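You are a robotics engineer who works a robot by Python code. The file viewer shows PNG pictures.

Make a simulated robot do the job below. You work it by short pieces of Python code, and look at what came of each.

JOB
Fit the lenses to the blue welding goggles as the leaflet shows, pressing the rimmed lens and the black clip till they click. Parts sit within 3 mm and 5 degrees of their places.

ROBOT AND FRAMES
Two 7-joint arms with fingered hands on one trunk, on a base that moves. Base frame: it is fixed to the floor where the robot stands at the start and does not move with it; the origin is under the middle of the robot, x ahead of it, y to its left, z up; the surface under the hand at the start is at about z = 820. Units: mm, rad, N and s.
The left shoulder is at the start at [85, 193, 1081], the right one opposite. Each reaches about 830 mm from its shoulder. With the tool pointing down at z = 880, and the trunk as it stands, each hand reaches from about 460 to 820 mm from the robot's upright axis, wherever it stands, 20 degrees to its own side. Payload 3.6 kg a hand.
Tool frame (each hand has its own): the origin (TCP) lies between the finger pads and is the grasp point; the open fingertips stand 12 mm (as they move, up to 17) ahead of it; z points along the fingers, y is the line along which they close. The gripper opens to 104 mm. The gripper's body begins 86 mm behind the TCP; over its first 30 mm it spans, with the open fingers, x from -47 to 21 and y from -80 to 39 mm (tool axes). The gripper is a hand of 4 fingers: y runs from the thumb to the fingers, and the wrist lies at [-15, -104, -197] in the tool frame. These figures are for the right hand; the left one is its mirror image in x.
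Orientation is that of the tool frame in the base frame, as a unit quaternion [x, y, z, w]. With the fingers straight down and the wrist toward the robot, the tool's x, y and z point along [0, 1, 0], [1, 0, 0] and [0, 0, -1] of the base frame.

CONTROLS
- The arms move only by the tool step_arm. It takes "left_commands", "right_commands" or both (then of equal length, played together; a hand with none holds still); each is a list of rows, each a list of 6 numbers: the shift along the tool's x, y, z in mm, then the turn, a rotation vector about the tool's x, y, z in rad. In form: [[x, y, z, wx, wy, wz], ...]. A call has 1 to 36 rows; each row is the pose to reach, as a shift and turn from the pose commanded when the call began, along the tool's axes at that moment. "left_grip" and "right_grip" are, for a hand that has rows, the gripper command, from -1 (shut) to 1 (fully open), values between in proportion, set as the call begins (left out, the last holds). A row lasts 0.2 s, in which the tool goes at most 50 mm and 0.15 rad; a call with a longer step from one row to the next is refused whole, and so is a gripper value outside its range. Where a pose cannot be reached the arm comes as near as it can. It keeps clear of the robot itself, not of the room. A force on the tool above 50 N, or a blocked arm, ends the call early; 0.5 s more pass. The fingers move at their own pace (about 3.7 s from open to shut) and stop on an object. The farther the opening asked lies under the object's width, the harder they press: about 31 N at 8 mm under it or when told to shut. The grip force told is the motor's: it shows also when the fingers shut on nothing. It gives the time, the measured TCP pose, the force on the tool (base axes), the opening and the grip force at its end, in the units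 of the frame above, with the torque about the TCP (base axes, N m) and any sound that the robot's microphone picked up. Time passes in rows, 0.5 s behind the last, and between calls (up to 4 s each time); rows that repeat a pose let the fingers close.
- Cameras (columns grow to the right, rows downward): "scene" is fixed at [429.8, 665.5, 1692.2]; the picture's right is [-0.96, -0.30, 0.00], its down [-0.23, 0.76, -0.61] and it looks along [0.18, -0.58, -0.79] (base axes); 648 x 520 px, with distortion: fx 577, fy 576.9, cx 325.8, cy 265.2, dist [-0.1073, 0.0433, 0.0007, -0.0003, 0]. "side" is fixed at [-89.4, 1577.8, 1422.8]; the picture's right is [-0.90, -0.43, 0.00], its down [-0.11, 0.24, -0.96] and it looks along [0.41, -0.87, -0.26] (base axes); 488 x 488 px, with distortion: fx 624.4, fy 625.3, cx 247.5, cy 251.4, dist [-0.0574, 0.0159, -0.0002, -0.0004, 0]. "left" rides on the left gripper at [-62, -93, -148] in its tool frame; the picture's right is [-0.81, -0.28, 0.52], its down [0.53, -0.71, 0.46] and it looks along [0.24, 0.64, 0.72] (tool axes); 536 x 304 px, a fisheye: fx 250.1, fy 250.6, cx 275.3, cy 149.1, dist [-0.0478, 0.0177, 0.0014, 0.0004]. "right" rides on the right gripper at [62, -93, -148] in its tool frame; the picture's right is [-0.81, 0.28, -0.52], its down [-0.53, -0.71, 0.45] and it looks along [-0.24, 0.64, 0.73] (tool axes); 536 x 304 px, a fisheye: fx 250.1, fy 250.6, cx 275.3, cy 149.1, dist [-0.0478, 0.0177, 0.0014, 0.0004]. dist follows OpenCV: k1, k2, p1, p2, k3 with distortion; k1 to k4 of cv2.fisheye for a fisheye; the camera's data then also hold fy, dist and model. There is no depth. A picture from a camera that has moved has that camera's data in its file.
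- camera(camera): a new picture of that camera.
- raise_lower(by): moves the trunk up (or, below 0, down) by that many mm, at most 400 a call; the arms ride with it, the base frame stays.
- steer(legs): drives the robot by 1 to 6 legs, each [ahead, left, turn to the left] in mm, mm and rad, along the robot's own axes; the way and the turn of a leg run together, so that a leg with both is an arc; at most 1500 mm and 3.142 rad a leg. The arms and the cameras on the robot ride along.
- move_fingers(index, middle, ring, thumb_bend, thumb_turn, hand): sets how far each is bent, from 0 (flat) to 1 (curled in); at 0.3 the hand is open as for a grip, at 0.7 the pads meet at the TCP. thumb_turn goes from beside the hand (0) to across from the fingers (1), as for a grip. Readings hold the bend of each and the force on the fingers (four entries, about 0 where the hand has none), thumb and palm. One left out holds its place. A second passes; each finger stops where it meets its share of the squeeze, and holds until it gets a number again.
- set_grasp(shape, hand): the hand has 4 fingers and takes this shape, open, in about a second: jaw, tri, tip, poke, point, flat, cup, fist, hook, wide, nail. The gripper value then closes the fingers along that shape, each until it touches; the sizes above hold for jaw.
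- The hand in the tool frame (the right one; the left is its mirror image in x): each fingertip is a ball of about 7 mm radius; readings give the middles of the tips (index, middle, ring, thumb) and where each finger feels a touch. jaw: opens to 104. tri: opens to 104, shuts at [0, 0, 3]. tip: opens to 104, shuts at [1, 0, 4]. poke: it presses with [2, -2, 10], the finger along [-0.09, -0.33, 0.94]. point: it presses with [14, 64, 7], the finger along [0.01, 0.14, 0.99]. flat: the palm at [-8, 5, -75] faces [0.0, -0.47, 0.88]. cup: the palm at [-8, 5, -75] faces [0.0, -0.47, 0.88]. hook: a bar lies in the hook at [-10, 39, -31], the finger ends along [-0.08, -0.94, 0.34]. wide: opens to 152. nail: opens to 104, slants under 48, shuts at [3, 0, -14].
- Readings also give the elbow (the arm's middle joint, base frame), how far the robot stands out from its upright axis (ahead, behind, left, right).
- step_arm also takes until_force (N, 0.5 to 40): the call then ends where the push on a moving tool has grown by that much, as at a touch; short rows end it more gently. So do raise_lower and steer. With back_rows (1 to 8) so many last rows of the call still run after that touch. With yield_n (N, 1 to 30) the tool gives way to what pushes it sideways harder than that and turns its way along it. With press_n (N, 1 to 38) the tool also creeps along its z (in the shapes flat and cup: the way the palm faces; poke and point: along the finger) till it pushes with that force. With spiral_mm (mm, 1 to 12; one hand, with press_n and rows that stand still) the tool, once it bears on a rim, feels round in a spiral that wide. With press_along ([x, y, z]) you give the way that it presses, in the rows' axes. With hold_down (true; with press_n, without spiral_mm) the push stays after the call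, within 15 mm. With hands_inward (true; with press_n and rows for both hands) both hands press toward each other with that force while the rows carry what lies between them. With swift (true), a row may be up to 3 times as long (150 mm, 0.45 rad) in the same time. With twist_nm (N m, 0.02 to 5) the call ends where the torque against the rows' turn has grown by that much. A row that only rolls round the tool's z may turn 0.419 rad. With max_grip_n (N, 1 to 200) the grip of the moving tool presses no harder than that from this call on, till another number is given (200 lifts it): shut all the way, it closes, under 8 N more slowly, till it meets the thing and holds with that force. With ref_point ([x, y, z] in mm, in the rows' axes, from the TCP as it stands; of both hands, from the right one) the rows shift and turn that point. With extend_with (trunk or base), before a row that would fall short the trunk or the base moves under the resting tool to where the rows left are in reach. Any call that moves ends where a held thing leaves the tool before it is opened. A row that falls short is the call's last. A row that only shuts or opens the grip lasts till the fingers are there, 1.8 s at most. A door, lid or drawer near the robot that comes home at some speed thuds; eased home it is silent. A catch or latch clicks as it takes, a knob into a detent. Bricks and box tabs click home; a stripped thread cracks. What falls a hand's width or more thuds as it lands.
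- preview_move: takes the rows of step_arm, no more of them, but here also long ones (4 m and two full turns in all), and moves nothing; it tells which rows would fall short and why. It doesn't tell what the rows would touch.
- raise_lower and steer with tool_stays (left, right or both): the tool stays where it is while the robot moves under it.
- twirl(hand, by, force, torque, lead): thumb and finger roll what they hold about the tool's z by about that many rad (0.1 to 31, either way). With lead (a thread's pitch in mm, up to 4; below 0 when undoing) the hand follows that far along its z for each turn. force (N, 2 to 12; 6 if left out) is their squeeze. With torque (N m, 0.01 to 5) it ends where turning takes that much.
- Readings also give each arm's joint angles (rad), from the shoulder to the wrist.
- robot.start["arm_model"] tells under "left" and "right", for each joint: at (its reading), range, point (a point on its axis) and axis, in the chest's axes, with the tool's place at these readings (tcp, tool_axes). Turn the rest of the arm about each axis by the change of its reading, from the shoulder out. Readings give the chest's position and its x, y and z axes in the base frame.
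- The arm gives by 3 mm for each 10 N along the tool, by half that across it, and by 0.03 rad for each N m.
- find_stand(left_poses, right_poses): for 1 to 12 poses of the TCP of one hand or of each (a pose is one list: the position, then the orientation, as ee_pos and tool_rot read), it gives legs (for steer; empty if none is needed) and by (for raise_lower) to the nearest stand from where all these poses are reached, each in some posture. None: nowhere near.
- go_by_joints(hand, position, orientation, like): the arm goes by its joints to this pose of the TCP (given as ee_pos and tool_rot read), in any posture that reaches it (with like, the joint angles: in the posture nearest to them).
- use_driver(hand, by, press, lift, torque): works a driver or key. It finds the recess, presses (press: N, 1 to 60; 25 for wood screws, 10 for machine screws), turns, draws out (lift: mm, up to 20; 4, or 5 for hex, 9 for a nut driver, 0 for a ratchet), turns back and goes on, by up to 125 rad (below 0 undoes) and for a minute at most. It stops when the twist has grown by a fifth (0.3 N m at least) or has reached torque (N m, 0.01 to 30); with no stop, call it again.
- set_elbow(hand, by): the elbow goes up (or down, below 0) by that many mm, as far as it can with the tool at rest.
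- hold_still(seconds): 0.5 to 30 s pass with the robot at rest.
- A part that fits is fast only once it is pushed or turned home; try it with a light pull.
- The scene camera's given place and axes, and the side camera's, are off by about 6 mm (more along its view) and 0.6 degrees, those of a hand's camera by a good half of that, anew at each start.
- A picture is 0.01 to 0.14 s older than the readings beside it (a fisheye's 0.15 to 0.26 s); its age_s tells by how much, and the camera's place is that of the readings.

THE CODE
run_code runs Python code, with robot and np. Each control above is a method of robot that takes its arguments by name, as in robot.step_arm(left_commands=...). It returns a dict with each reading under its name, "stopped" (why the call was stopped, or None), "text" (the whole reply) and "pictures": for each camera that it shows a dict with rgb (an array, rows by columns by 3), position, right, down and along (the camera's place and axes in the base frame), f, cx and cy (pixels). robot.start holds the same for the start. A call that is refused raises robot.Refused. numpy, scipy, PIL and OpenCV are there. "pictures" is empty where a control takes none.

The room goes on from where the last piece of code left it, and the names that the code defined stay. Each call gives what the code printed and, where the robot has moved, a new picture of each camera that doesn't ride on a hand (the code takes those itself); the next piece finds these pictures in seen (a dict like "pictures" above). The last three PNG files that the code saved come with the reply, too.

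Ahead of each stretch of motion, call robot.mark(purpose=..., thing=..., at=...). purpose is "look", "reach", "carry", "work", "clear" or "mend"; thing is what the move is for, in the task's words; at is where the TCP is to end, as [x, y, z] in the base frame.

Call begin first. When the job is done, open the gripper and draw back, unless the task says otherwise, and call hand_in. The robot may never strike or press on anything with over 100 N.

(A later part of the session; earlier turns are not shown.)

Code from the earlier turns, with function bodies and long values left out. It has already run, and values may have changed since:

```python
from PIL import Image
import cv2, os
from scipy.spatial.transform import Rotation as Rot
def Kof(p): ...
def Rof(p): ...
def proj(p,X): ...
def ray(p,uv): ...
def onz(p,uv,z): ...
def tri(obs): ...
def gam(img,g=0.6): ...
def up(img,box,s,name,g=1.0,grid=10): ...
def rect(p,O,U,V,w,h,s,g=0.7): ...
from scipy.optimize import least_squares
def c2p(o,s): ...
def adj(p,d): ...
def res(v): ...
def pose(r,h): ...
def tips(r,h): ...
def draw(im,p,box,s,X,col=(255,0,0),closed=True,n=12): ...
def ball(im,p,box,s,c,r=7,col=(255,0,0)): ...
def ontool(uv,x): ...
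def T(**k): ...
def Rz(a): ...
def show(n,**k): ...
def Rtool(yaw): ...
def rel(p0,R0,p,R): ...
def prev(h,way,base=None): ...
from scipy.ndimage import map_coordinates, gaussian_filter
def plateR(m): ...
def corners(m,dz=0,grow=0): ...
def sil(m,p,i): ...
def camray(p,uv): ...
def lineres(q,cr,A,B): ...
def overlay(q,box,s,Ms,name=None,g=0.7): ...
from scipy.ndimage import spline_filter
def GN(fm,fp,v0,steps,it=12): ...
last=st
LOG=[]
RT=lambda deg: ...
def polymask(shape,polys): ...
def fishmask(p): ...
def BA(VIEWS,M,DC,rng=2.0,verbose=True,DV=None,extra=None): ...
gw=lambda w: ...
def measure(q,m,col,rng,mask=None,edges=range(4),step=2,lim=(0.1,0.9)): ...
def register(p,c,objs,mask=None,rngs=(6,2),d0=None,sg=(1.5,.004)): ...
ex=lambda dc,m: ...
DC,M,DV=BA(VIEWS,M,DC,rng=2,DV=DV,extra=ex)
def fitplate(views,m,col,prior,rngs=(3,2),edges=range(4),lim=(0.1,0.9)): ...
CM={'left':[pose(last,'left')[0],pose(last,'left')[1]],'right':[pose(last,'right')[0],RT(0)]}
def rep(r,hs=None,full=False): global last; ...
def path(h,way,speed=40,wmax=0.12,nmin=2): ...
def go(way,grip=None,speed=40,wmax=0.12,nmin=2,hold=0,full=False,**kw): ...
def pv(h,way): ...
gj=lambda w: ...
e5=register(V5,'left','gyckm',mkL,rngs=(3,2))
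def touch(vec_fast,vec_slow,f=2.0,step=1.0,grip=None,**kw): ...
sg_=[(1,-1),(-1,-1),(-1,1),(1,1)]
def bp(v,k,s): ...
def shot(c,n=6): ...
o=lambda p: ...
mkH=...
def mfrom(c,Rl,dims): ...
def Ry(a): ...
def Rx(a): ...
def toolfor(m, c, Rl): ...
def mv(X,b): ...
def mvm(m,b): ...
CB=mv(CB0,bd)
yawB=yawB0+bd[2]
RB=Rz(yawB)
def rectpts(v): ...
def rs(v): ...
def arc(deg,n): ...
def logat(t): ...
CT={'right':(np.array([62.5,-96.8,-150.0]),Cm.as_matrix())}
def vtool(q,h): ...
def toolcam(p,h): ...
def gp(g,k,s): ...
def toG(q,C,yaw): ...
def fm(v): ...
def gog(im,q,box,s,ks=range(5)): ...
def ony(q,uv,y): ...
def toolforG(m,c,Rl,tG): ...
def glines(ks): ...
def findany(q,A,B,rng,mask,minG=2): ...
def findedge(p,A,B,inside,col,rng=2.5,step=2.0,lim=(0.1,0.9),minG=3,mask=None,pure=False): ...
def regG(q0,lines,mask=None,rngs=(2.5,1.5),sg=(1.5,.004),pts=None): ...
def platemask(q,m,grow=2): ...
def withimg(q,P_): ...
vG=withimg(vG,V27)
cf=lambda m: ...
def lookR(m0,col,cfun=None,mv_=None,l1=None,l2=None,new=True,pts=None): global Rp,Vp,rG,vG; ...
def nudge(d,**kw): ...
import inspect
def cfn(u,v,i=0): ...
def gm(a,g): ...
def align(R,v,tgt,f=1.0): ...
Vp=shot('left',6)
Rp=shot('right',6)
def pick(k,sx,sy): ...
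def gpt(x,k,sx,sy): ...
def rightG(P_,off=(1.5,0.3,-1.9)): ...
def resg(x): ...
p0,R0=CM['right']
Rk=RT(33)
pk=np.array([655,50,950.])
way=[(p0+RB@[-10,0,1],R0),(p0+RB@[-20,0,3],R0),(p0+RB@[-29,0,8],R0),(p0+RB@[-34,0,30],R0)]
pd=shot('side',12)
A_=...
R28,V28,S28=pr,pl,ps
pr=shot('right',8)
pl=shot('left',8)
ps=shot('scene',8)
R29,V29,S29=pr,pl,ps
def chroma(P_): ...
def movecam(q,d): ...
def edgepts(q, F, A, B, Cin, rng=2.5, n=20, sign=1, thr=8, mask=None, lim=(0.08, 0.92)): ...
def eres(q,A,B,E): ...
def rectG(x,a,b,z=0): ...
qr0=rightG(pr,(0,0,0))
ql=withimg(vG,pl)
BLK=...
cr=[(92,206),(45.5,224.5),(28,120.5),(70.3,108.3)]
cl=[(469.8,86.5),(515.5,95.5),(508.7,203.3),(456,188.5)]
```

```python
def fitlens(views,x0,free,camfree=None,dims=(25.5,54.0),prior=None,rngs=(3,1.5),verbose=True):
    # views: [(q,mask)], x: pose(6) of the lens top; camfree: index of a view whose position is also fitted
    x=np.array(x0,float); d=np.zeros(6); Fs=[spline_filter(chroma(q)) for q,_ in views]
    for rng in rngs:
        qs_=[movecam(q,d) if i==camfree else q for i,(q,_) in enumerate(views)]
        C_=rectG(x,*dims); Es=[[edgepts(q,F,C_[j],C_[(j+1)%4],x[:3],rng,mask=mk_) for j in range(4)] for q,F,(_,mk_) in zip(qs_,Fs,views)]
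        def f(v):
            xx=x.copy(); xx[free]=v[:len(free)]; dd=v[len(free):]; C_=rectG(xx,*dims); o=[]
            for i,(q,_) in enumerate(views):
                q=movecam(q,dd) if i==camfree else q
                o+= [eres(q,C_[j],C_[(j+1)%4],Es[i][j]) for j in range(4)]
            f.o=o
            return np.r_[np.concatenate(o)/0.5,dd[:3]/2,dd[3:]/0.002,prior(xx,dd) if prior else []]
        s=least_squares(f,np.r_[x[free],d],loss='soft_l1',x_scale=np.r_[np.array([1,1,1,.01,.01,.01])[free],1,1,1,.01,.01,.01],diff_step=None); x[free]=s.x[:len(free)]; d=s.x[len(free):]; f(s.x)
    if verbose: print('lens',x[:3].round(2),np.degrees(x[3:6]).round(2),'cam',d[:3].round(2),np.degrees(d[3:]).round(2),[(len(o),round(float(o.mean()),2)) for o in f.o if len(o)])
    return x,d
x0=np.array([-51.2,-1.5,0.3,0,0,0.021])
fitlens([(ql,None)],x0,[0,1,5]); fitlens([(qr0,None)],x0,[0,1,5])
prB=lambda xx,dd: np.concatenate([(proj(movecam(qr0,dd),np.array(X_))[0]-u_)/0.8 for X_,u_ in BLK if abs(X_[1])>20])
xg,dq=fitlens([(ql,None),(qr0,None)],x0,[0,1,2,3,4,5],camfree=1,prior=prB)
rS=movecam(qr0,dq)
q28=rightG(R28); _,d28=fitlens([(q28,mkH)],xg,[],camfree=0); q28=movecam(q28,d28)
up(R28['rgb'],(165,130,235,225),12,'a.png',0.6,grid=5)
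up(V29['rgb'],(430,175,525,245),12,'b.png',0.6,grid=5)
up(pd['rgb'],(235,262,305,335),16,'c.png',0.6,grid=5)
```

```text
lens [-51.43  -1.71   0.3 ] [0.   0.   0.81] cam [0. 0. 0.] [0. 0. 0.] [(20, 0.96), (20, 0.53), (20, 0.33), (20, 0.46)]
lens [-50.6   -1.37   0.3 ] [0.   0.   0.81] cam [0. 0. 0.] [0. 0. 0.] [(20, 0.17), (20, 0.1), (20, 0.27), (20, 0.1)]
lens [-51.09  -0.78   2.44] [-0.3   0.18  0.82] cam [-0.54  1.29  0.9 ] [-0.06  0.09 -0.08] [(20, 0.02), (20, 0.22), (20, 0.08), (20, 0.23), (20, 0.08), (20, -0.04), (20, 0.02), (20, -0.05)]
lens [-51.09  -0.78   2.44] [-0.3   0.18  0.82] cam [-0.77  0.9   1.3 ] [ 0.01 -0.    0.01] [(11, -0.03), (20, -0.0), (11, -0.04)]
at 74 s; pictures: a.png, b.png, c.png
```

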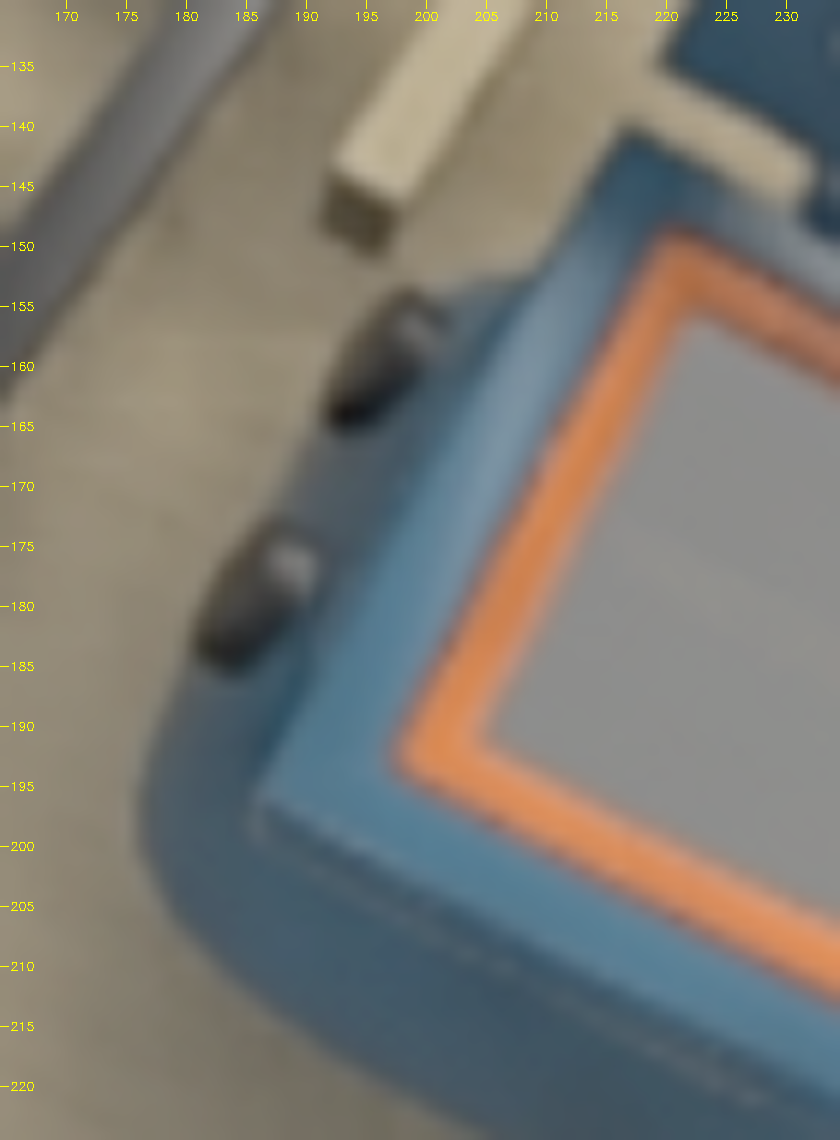

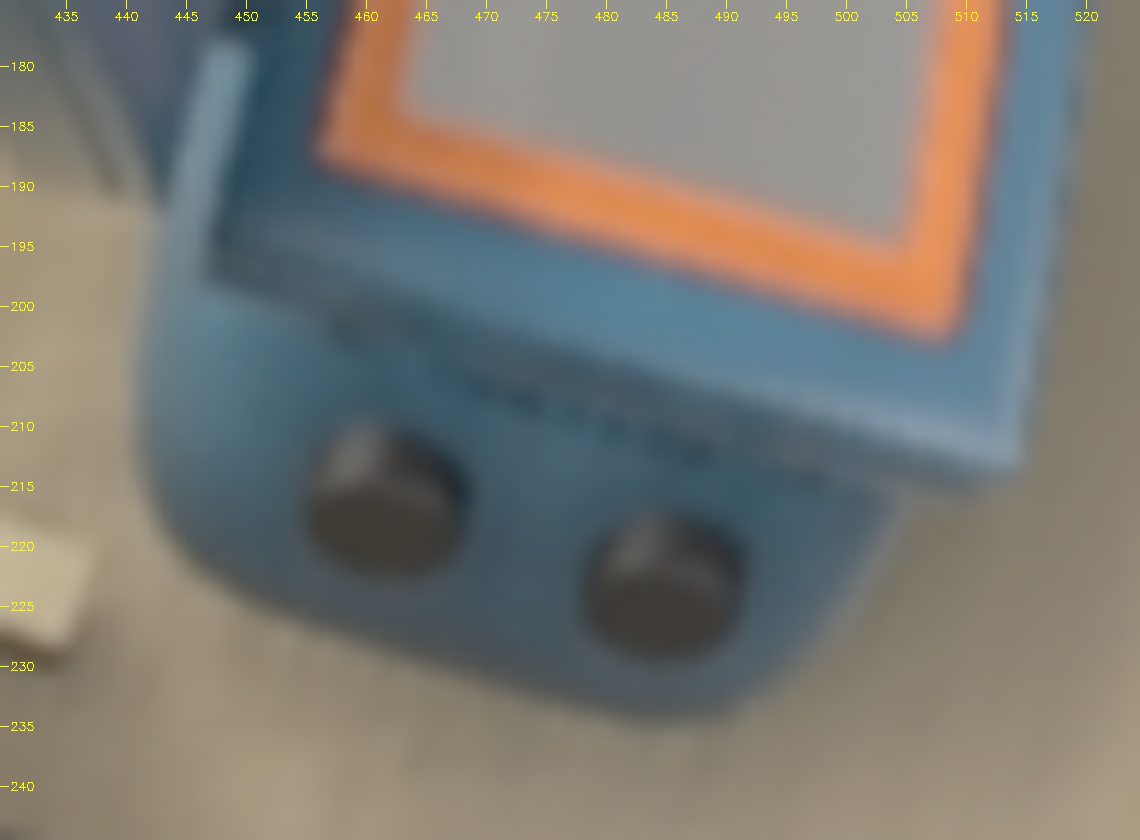

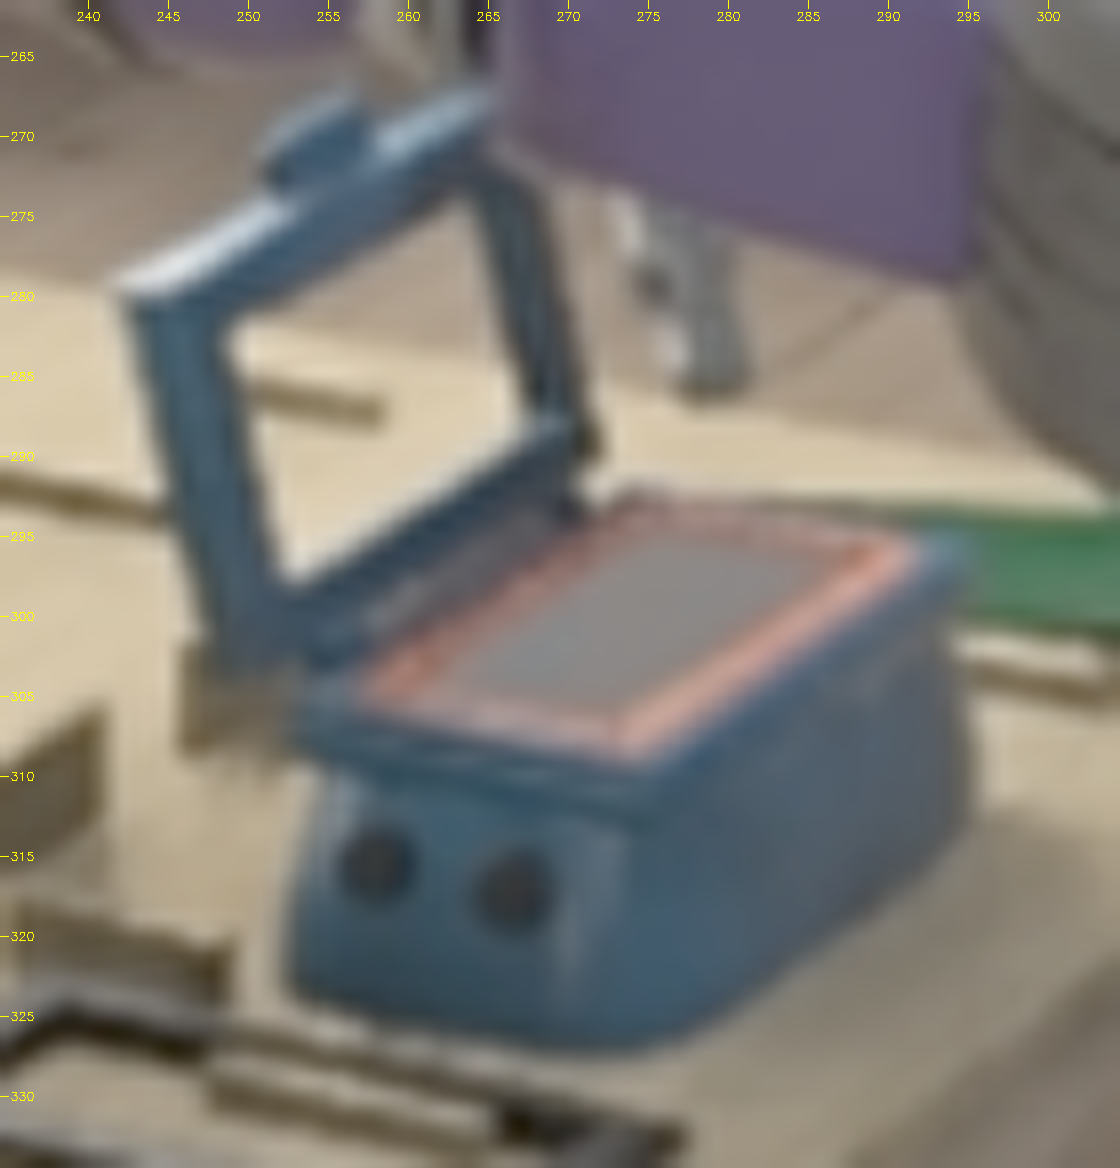

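```python
xg=np.array([-51.4,-1.6,0.3,0,0,np.radians(0.81)]); rS=movecam(qr0,np.array([-0.83,-0.3,0,0,0,0]))
pa,Ra=pose(last,'left')
camL=np.array(V29['position']); OL=camL-RB@vG['position']
print('G origin in left-arm coordinates (by the camera)',OL,'DC',DC['left'],e5, gw(140))
H='left'
OL=np.array([561.0,173.0,874.5])
Rgl=RT(-92.7)
def GL(v): return OL+RB@np.array(v,float)
way=[(np.array([600,245,975.]),RT(-62)),(GL([-55,15,100]),RT(-86)),(GL([-56,-1.6,60]),Rgl),(GL([-54,-1.6,18]),Rgl)]
pv('left',way)
```

```text
G origin in left-arm coordinates (by the camera) [562.4  172.04 872.81] DC [ 1.26  0.74 -3.62 -0.    0.   -0.  ] [-1.59  1.35  2.64  0.    0.   -0.  ] 0.8421052631578947
every row is in reach
left fingertips at the last pose, as now bent (base frame): [[497.0, 122.0, 889.0], [514.0, 120.0, 889.0], [530.0, 118.0, 893.0], [509.0, 232.0, 891.0]]
at 74 s; pictures: scene, side
```

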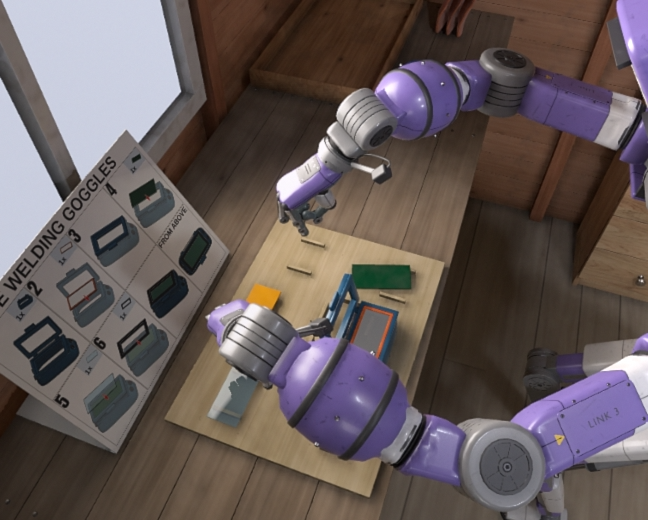

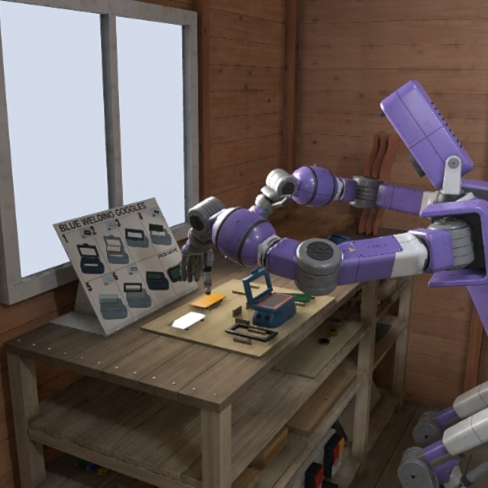

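```python
robot.mark(purpose="mend",thing="blue welding goggles",at=GL([-52,-1.6,-8]).round(1).tolist())
go(way,grip=gw(138),speed=30,hold=2)
def both(n=8):
    global Rp,Vp,rS
    Rp=shot('right',n); Vp=shot('left',n); rS=withimg(rS,Rp)
def drawtips(im,q,box,s,T_,col=(255,0,0)):
    for t in T_:
        u=proj(q,t)[0]; d=np.linalg.norm(t-q['position']); v=(t-q['position'])/d
        a=np.cross(v,[0.1,0.2,1]); a/=np.linalg.norm(a); b=np.cross(v,a)
        draw(im,q,box,s,np.array([t+7*(np.cos(f)*a+np.sin(f)*b) for f in np.linspace(0,2*np.pi,17)[:-1]]),col,n=2)
    return im
both()
TG=(tips(last,'left')-OL)@RB; print(TG)
box=(0,50,170,280)
Image.fromarray(drawtips(up(Rp['rgb'],box,5,None,0.7),rS,box,5,TG)).save('a.png')
Image.fromarray(gm(Vp['rgb'],0.8)).resize((1608,912),Image.BICUBIC).save('b.png')
pd=shot('side',8); up(pd['rgb'],(225,240,315,335),11,'c.png',0.7)
```

```text
left t 77.0 stop None pos [506.3 176.  891. ] yaw -92.75 z [-0.002, -0.002, -1.0] F [0.2, -0.1, 0.1] w 139.7 g 0.2 ff [0.0, 0.0, 0.0, 0.0, 0.1, 0.0]
  tips [[-5.9, 75.5, -8.3], [11.5, 76.2, -7.5], [28.1, 77.1, -11.3], [-0.5, -77.1, -9.5]] bend [0.2, 0.2, 0.18, 0.0, 1.0] j [1.731, 0.892, -0.935, 1.648, 1.85, -1.494, -0.923]
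   {'left_mean force': [-0.36, -0.1, 0.36], 'right_mean force': [-0.1, 0.01, 0.17]}
[[-59.67 -75.91  24.97]
 [-42.26 -76.38  24.13]
 [-25.64 -77.05  27.9 ]
 [-56.28  76.75  25.84]]
at 77 s; pictures: scene, side, a.png, b.png, c.png
```

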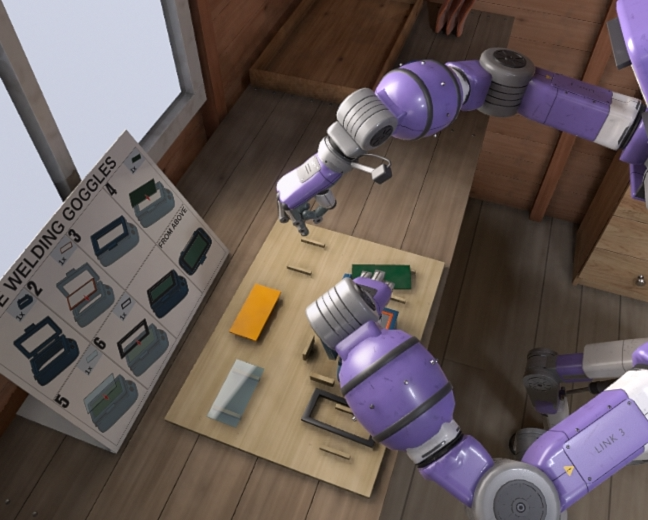

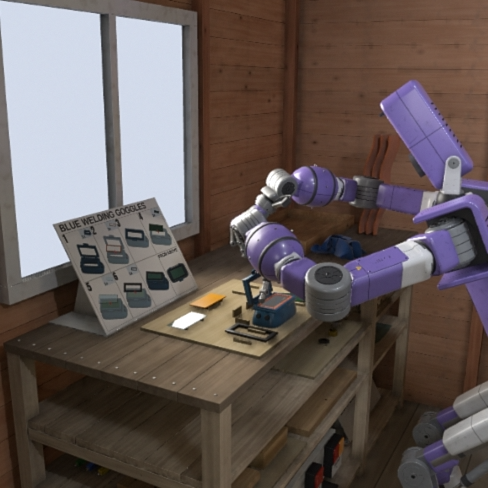

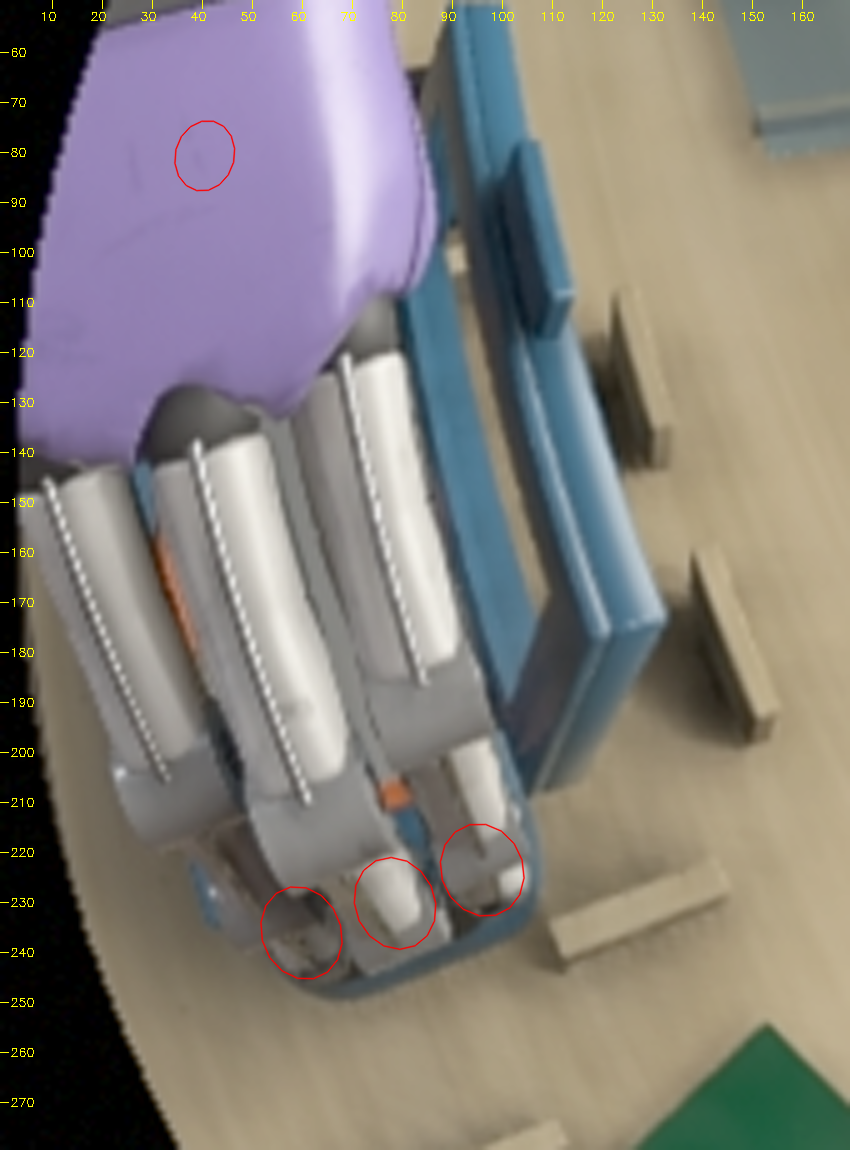

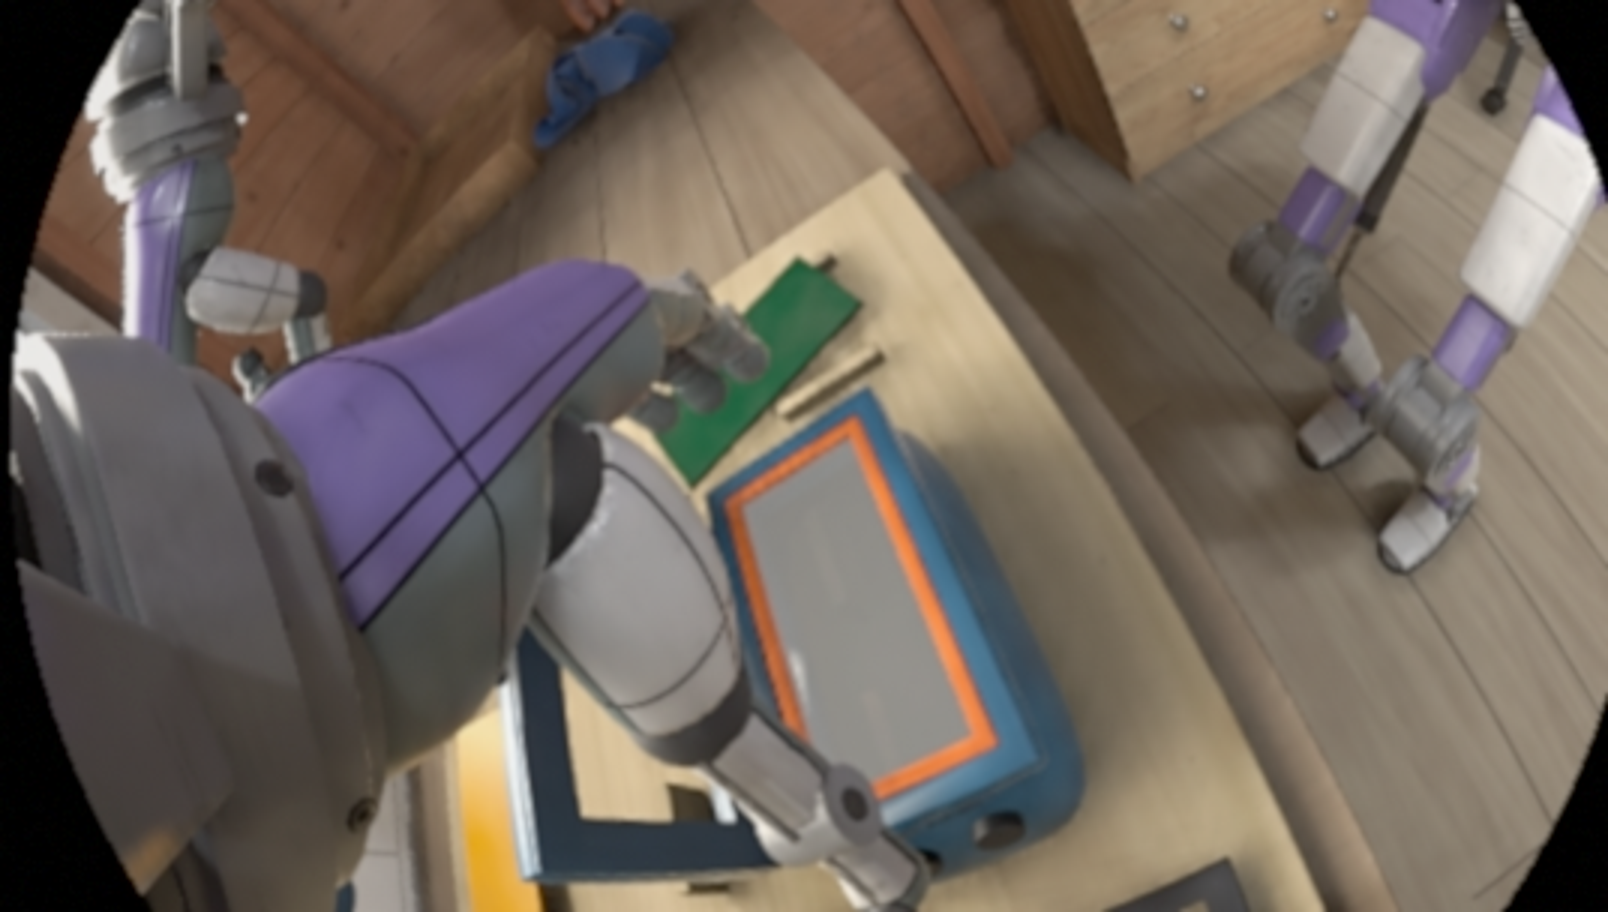

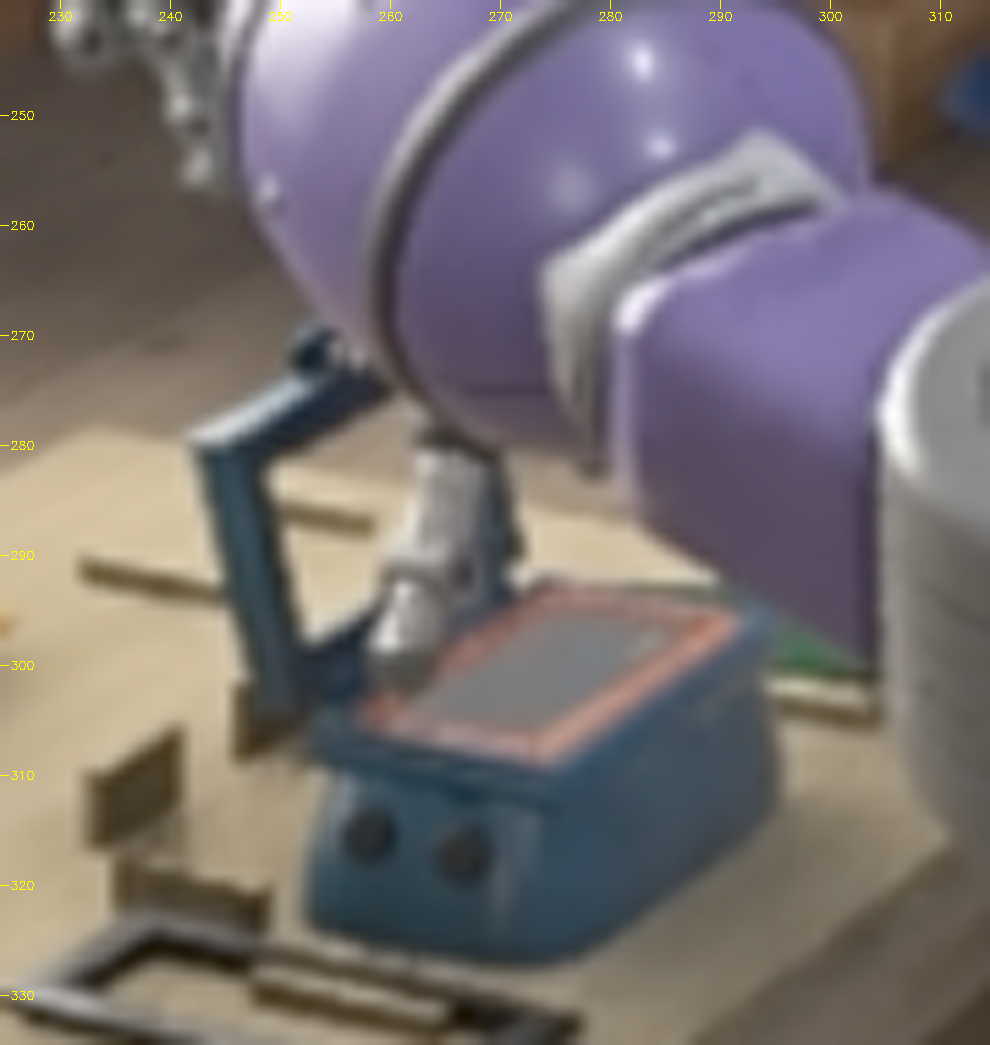

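```python
V30=Vp; L30=last
for e in LOG:
    if e['clock'] in (6.4,): 
        p_,R_=pose(e,'left'); print(p_,p_+R_@np.array(e['left_touch'][1]),e['left_ft_force'])
def leftG(P_,off=(0,0,0)):
    q=toG(adj(P_,DC['left']+e5),CB,yawB); q=dict(q); q['position']=np.array(q['position'])+off; return q
print(leftG(V29)['position'],vG['position'],np.degrees(Rot.from_matrix(Rof(vG).T@Rof(leftG(V29))).as_rotvec()), CT)
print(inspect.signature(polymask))
def pmask(pts,shape=(304,536)):
    a=np.zeros(shape,np.uint8); cv2.fillPoly(a,[np.array(pts,np.int32)],1); return a>0
mkW=pmask([(0,100),(90,125),(190,82),(235,86),(260,120),(240,142),(215,145),(240,175),(252,215),(255,235),(292,255),(300,280),(315,304),(0,304)])
q=leftG(Vp); _,d=fitlens([(q,mkW)],xg,[],camfree=0,dims=(25.95,54.6),rngs=(5,2,1.5)); q30=movecam(q,d)
pa,Ra=pose(last,'left'); TG=(tips(last,'left')-OL)@RB
print('cam in tool by OL',Ra.T@(GL(q30['position'])-pa), 'V29:',pose(LOG[-2],'left')[1].T@(GL(vG['position'])-pose(LOG[-2],'left')[0]), 'given',Ra.T@(np.array(Vp['position'])-pa))
box=(195,90,375,304)
im=drawtips(up(Vp['rgb'],box,6,None,0.7),q30,box,6,TG)
for a,b,z in((25.5,54,0),(32.7,62,-0.3),(32.7,62,-8.3),(36.5,75,-46)): draw(im,q30,box,6,rectG(xg,a,b,z),(0,255,0))
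Image.fromarray(im).save('a.png')
```

```text
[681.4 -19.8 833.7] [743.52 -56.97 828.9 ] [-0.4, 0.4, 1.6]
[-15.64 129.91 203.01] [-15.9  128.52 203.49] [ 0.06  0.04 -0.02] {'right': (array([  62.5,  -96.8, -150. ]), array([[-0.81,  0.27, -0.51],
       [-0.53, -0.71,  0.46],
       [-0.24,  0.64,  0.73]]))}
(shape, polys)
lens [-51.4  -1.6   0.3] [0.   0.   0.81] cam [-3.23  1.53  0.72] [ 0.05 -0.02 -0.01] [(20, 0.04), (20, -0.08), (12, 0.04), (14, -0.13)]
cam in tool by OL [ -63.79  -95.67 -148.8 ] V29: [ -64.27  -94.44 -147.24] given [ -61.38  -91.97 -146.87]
at 77 s; pictures: a.png
```

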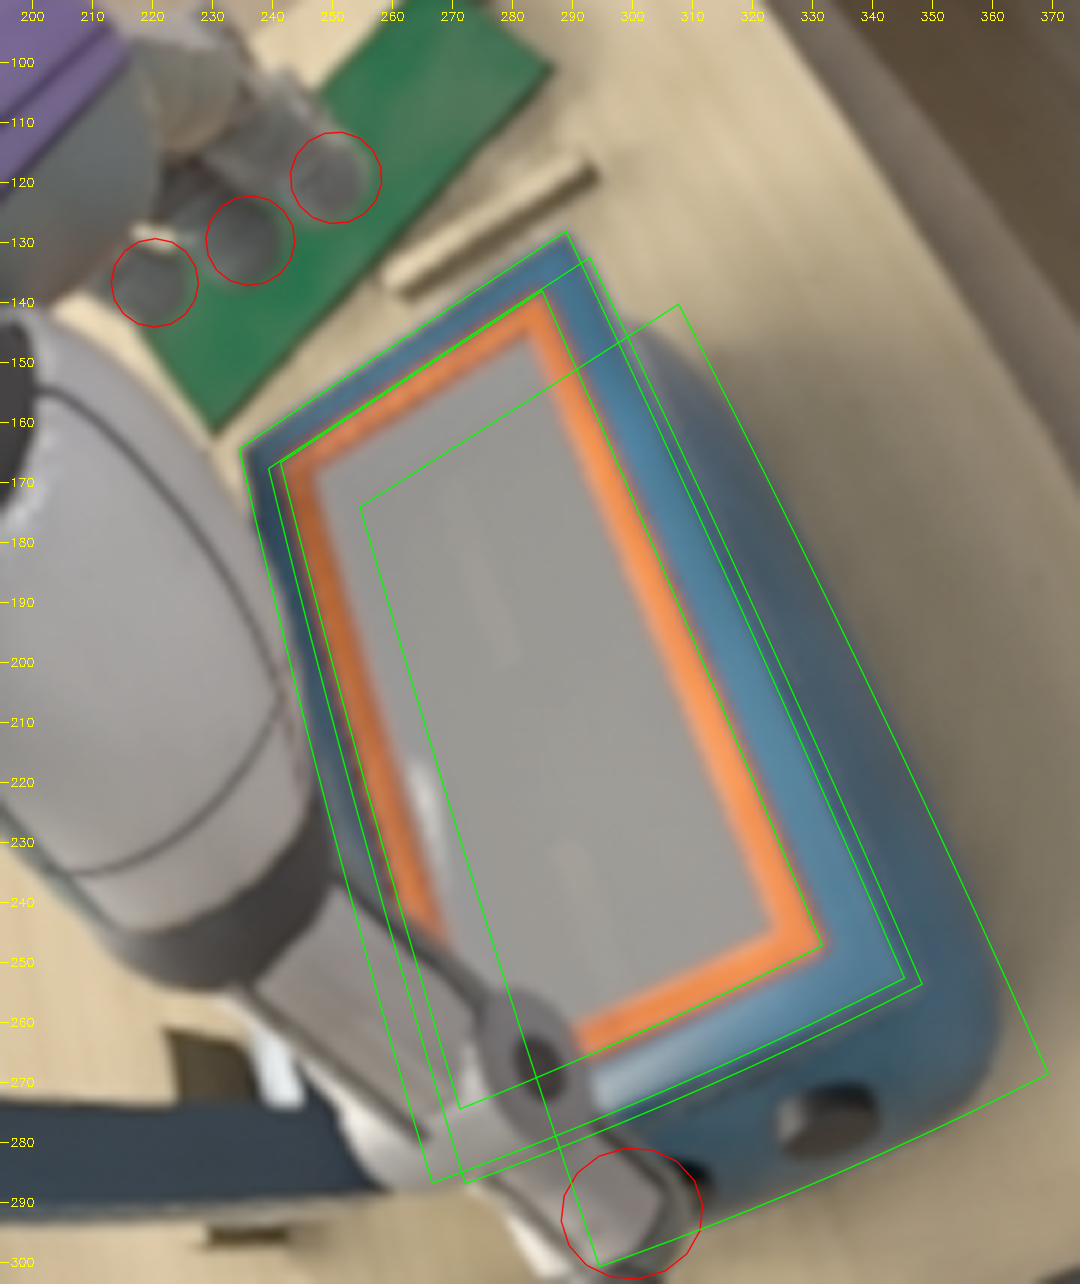

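```python
go([(GL([-52.3,-2.3,-7.3]),Rgl)],speed=7,hold=1,until_force=4)
pa,Ra=pose(last,'left'); print((pa-OL)@RB)
```

```text
left t 78.9 stop None pos [508.1 174.6 866.6] yaw -92.75 z [-0.002, -0.002, -1.0] F [-1.1, -0.4, 0.2] w 139.7 g 0.0 ff [0.0, 0.1, 0.0, 0.0, 0.1, 0.1]
  tips [[-5.9, 75.5, -8.3], [11.5, 76.2, -7.5], [28.1, 77.1, -11.3], [-0.5, -77.1, -9.5]] bend [0.2, 0.2, 0.18, 0.0, 1.0] j [1.698, 0.897, -0.969, 1.646, 1.836, -1.442, -0.956]
[-52.9   -1.64  -7.9 ]
at 79 s; pictures: scene, side
```

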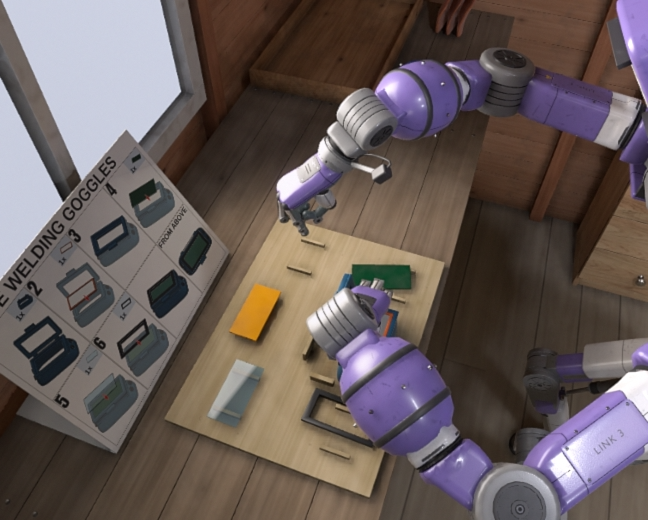

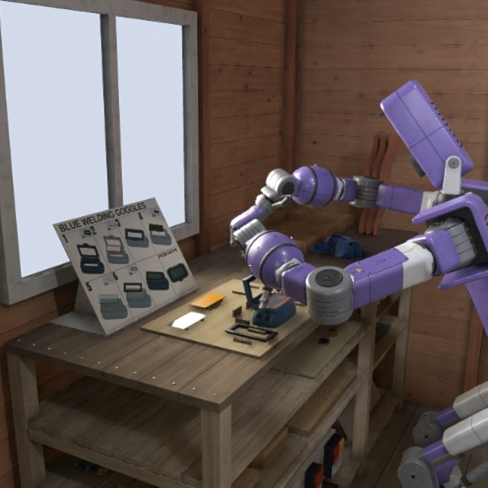

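```python
r=robot.step_arm(left_commands=[[0]*6]*4,left_grip=gw(112),max_grip_n=12); rep(r)
CTL=np.array([-64.0,-95.2,-148.3])
def camL(P_,r=None):
    # left camera in the cradle frame, from the arm's reading
    pa,Ra=pose(r or last,'left'); q=leftG(P_); q['position']=(pa+Ra@CTL-OL)@RB; return q
both()
q=camL(Vp); TG=(tips(last,'left')-OL)@RB; print(TG-xg[:3])
pa,Ra=pose(last,'left')
for t in last.get('left_touch',[]):
    if t: print((pa+Ra@np.array(t)-OL)@RB-xg[:3])
box=(195,70,375,304)
im=drawtips(up(Vp['rgb'],box,5,None,0.7),q,box,5,TG)
for a,b,z in((25.5,54,0),(32.7,62,-0.3)): draw(im,q,box,5,rectG(xg,a,b,z),(0,255,0))
Image.fromarray(im).save('a.png')
up(Rp['rgb'],(0,40,170,280),5,'b.png',0.7)
```

```text
left t 80.5 stop None pos [507.7 174.3 869.1] yaw -92.63 z [-0.002, -0.008, -1.0] F [1.4, 1.0, 2.7] w 118.5 g 11.7 ff [8.5, 4.1, 1.8, 0.0, 14.2, 0.1]
  tips [[-6.4, 66.2, -1.7], [11.7, 65.0, 0.7], [28.3, 66.2, -2.6], [0.2, -69.2, -3.8]] bend [0.26, 0.27, 0.26, 0.0, 0.98] j [1.698, 0.899, -0.967, 1.644, 1.841, -1.442, -0.96]
   {'left_mean force': [0.15, -0.11, 1.42], 'left_touch': [[-6.2, 60.2, -7.0], [11.0, 59.1, 1.2], [26.3, 59.9, -3.8], [0.6, -63.8, -7.5]], 'right_mean force': [0.17, -0.02, 0.06]}
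[[ -7.27 -66.64  -3.46]
 [ 10.81 -65.18  -5.9 ]
 [ 27.43 -66.1   -2.62]
 [ -2.73  68.86  -2.46]]
[ -7.15 -60.59   1.8 ]
[ 10.02 -59.3   -6.44]
[ 25.34 -59.82  -1.47]
[-2.24 63.5   1.29]
at 81 s; pictures: scene, side, a.png, b.png
```

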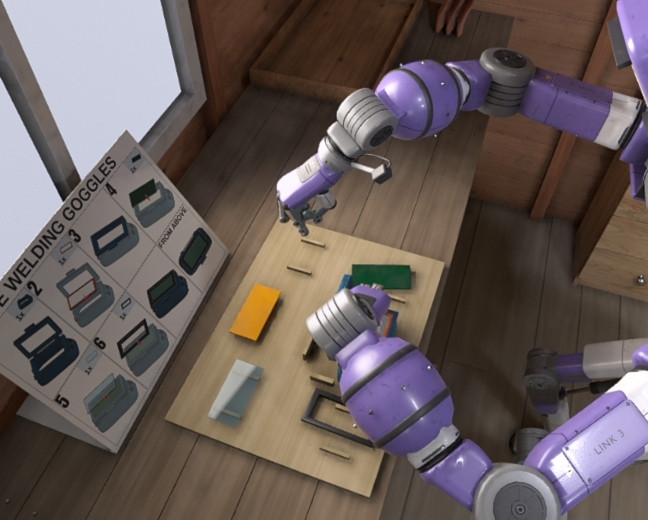

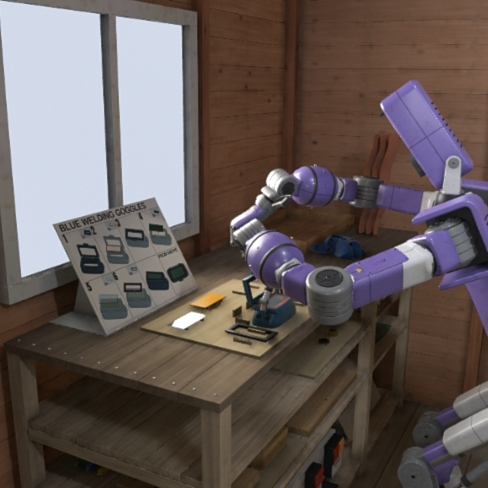

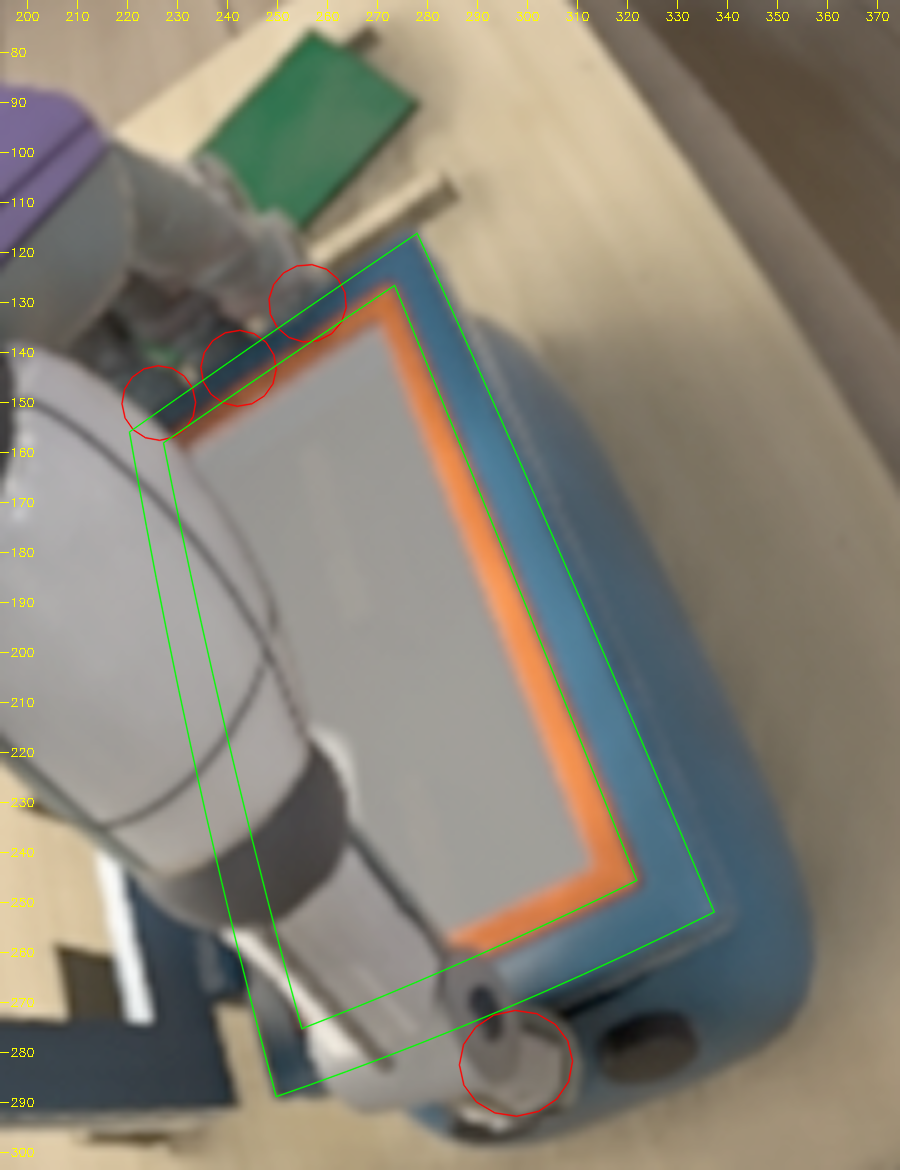

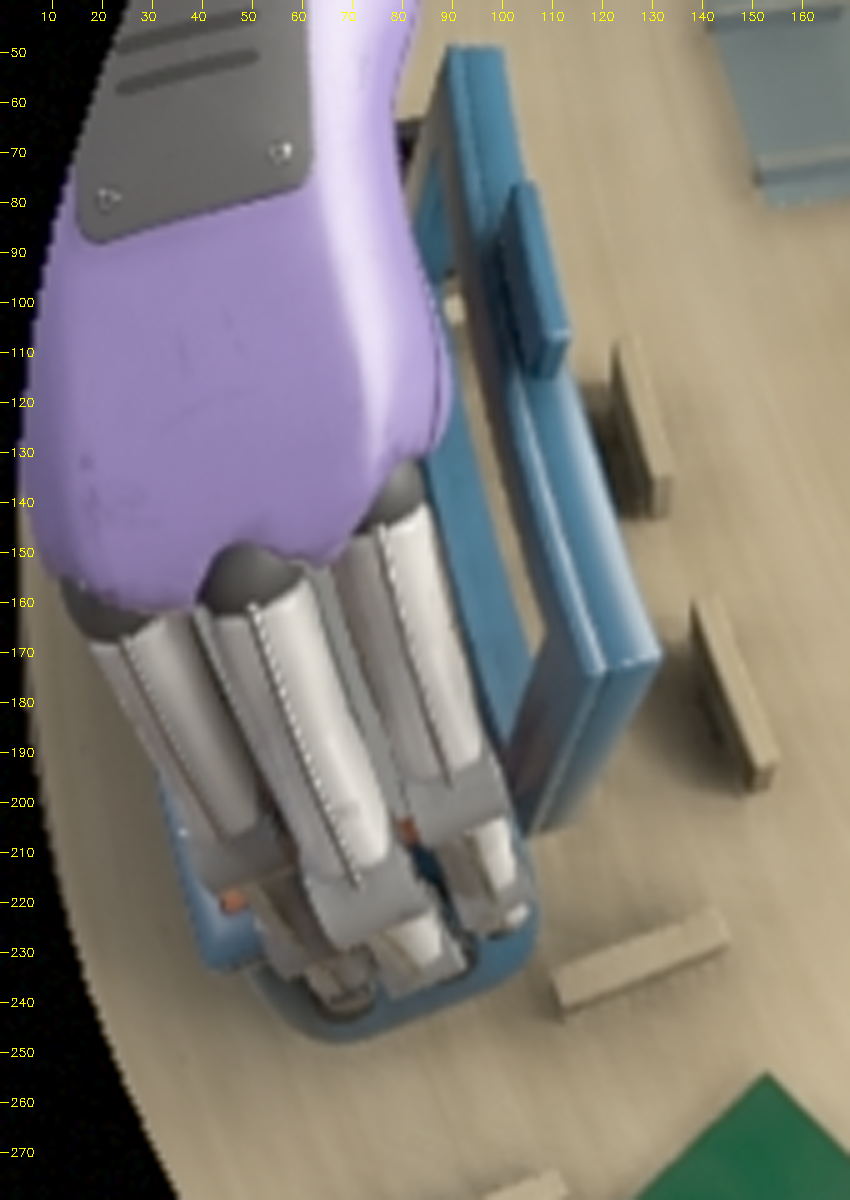

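```python
V31=Vp; L31=last
mkG=pmask([(0,100),(90,125),(190,82),(235,92),(259,118),(258,128),(228,152),(250,185),(256,215),(268,228),(268,238),(297,262),(312,285),(312,304),(0,304)])
def gogL(x0,free=(0,1,2,3,4,5)):
    q=camL(Vp)
    x,_=fitlens([(q,mkG)],x0,list(free),dims=(25.95,54.6),rngs=(5,2,1.5),prior=lambda xx,dd:(xx[3:5]-x0[3:5])/0.03)
    pa,Ra=pose(last,'left'); print('in tool',Ra.T@(GL(x[:3])-pa)); return x,q
xg,q=gogL(xg)
robot.mark(purpose="mend",thing="blue welding goggles",at=GL([-1.5,-2,-6]).round(1).tolist())
p0=CM['left'][0]; pb=pose(last,'left')[0]
go([(p0+[0,0,12],Rgl)],speed=3,hold=2)
both(); xg[:3]+=(pose(last,'left')[0]-pb)@RB
xg,q=gogL(xg)
A_=np.hstack([cv2.resize(gm(x['rgb'][70:304,195:375],0.7),None,fx=4.5,fy=4.5,interpolation=cv2.INTER_CUBIC) for x in (V31,Vp)])
Image.fromarray(A_).save('a.png')
pd=shot('side',8); up(pd['rgb'],(225,255,315,335),11,'c.png',0.7)
```

```text
lens [-51.4   -1.11   1.33] [-0.06 -0.22  1.08] cam [0. 0. 0.] [0. 0. 0.] [(19, 0.0), (20, -0.0), (7, -0.0)]
in tool [ 1.88 -0.77 -6.74]
left t 82.6 stop None pos [507.8 174.4 879.6] yaw -92.75 z [-0.004, -0.006, -1.0] F [-0.5, -2.8, -2.3] w 117.2 g 11.7 ff [8.4, 4.2, 3.6, 0.0, 13.1, 0.0]
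  tips [[-6.4, 66.2, -1.7], [11.7, 65.0, 0.7], [27.2, 65.3, -3.8], [0.2, -69.2, -3.8]] bend [0.26, 0.27, 0.26, 0.0, 0.98] j [1.719, 0.894, -0.956, 1.641, 1.848, -1.466, -0.946]
   {'left_mean force': [-0.04, -2.4, -1.66], 'left_touch': [[-7.7, 60.6, -6.2], [10.9, 59.2, 0.8], [27.1, 60.2, -3.8], [-0.8, -64.3, -6.3]], 'right_mean force': [0.11, -0.06, -0.22]}
lens [-50.6   -0.95  10.97] [-0.01 -0.04  0.53] cam [0. 0. 0.] [0. 0. 0.] [(19, -0.0), (20, -0.0), (7, 0.0)]
in tool [ 2.58 -0.84 -5.88]
at 83 s; pictures: scene, side, a.png, c.png
```

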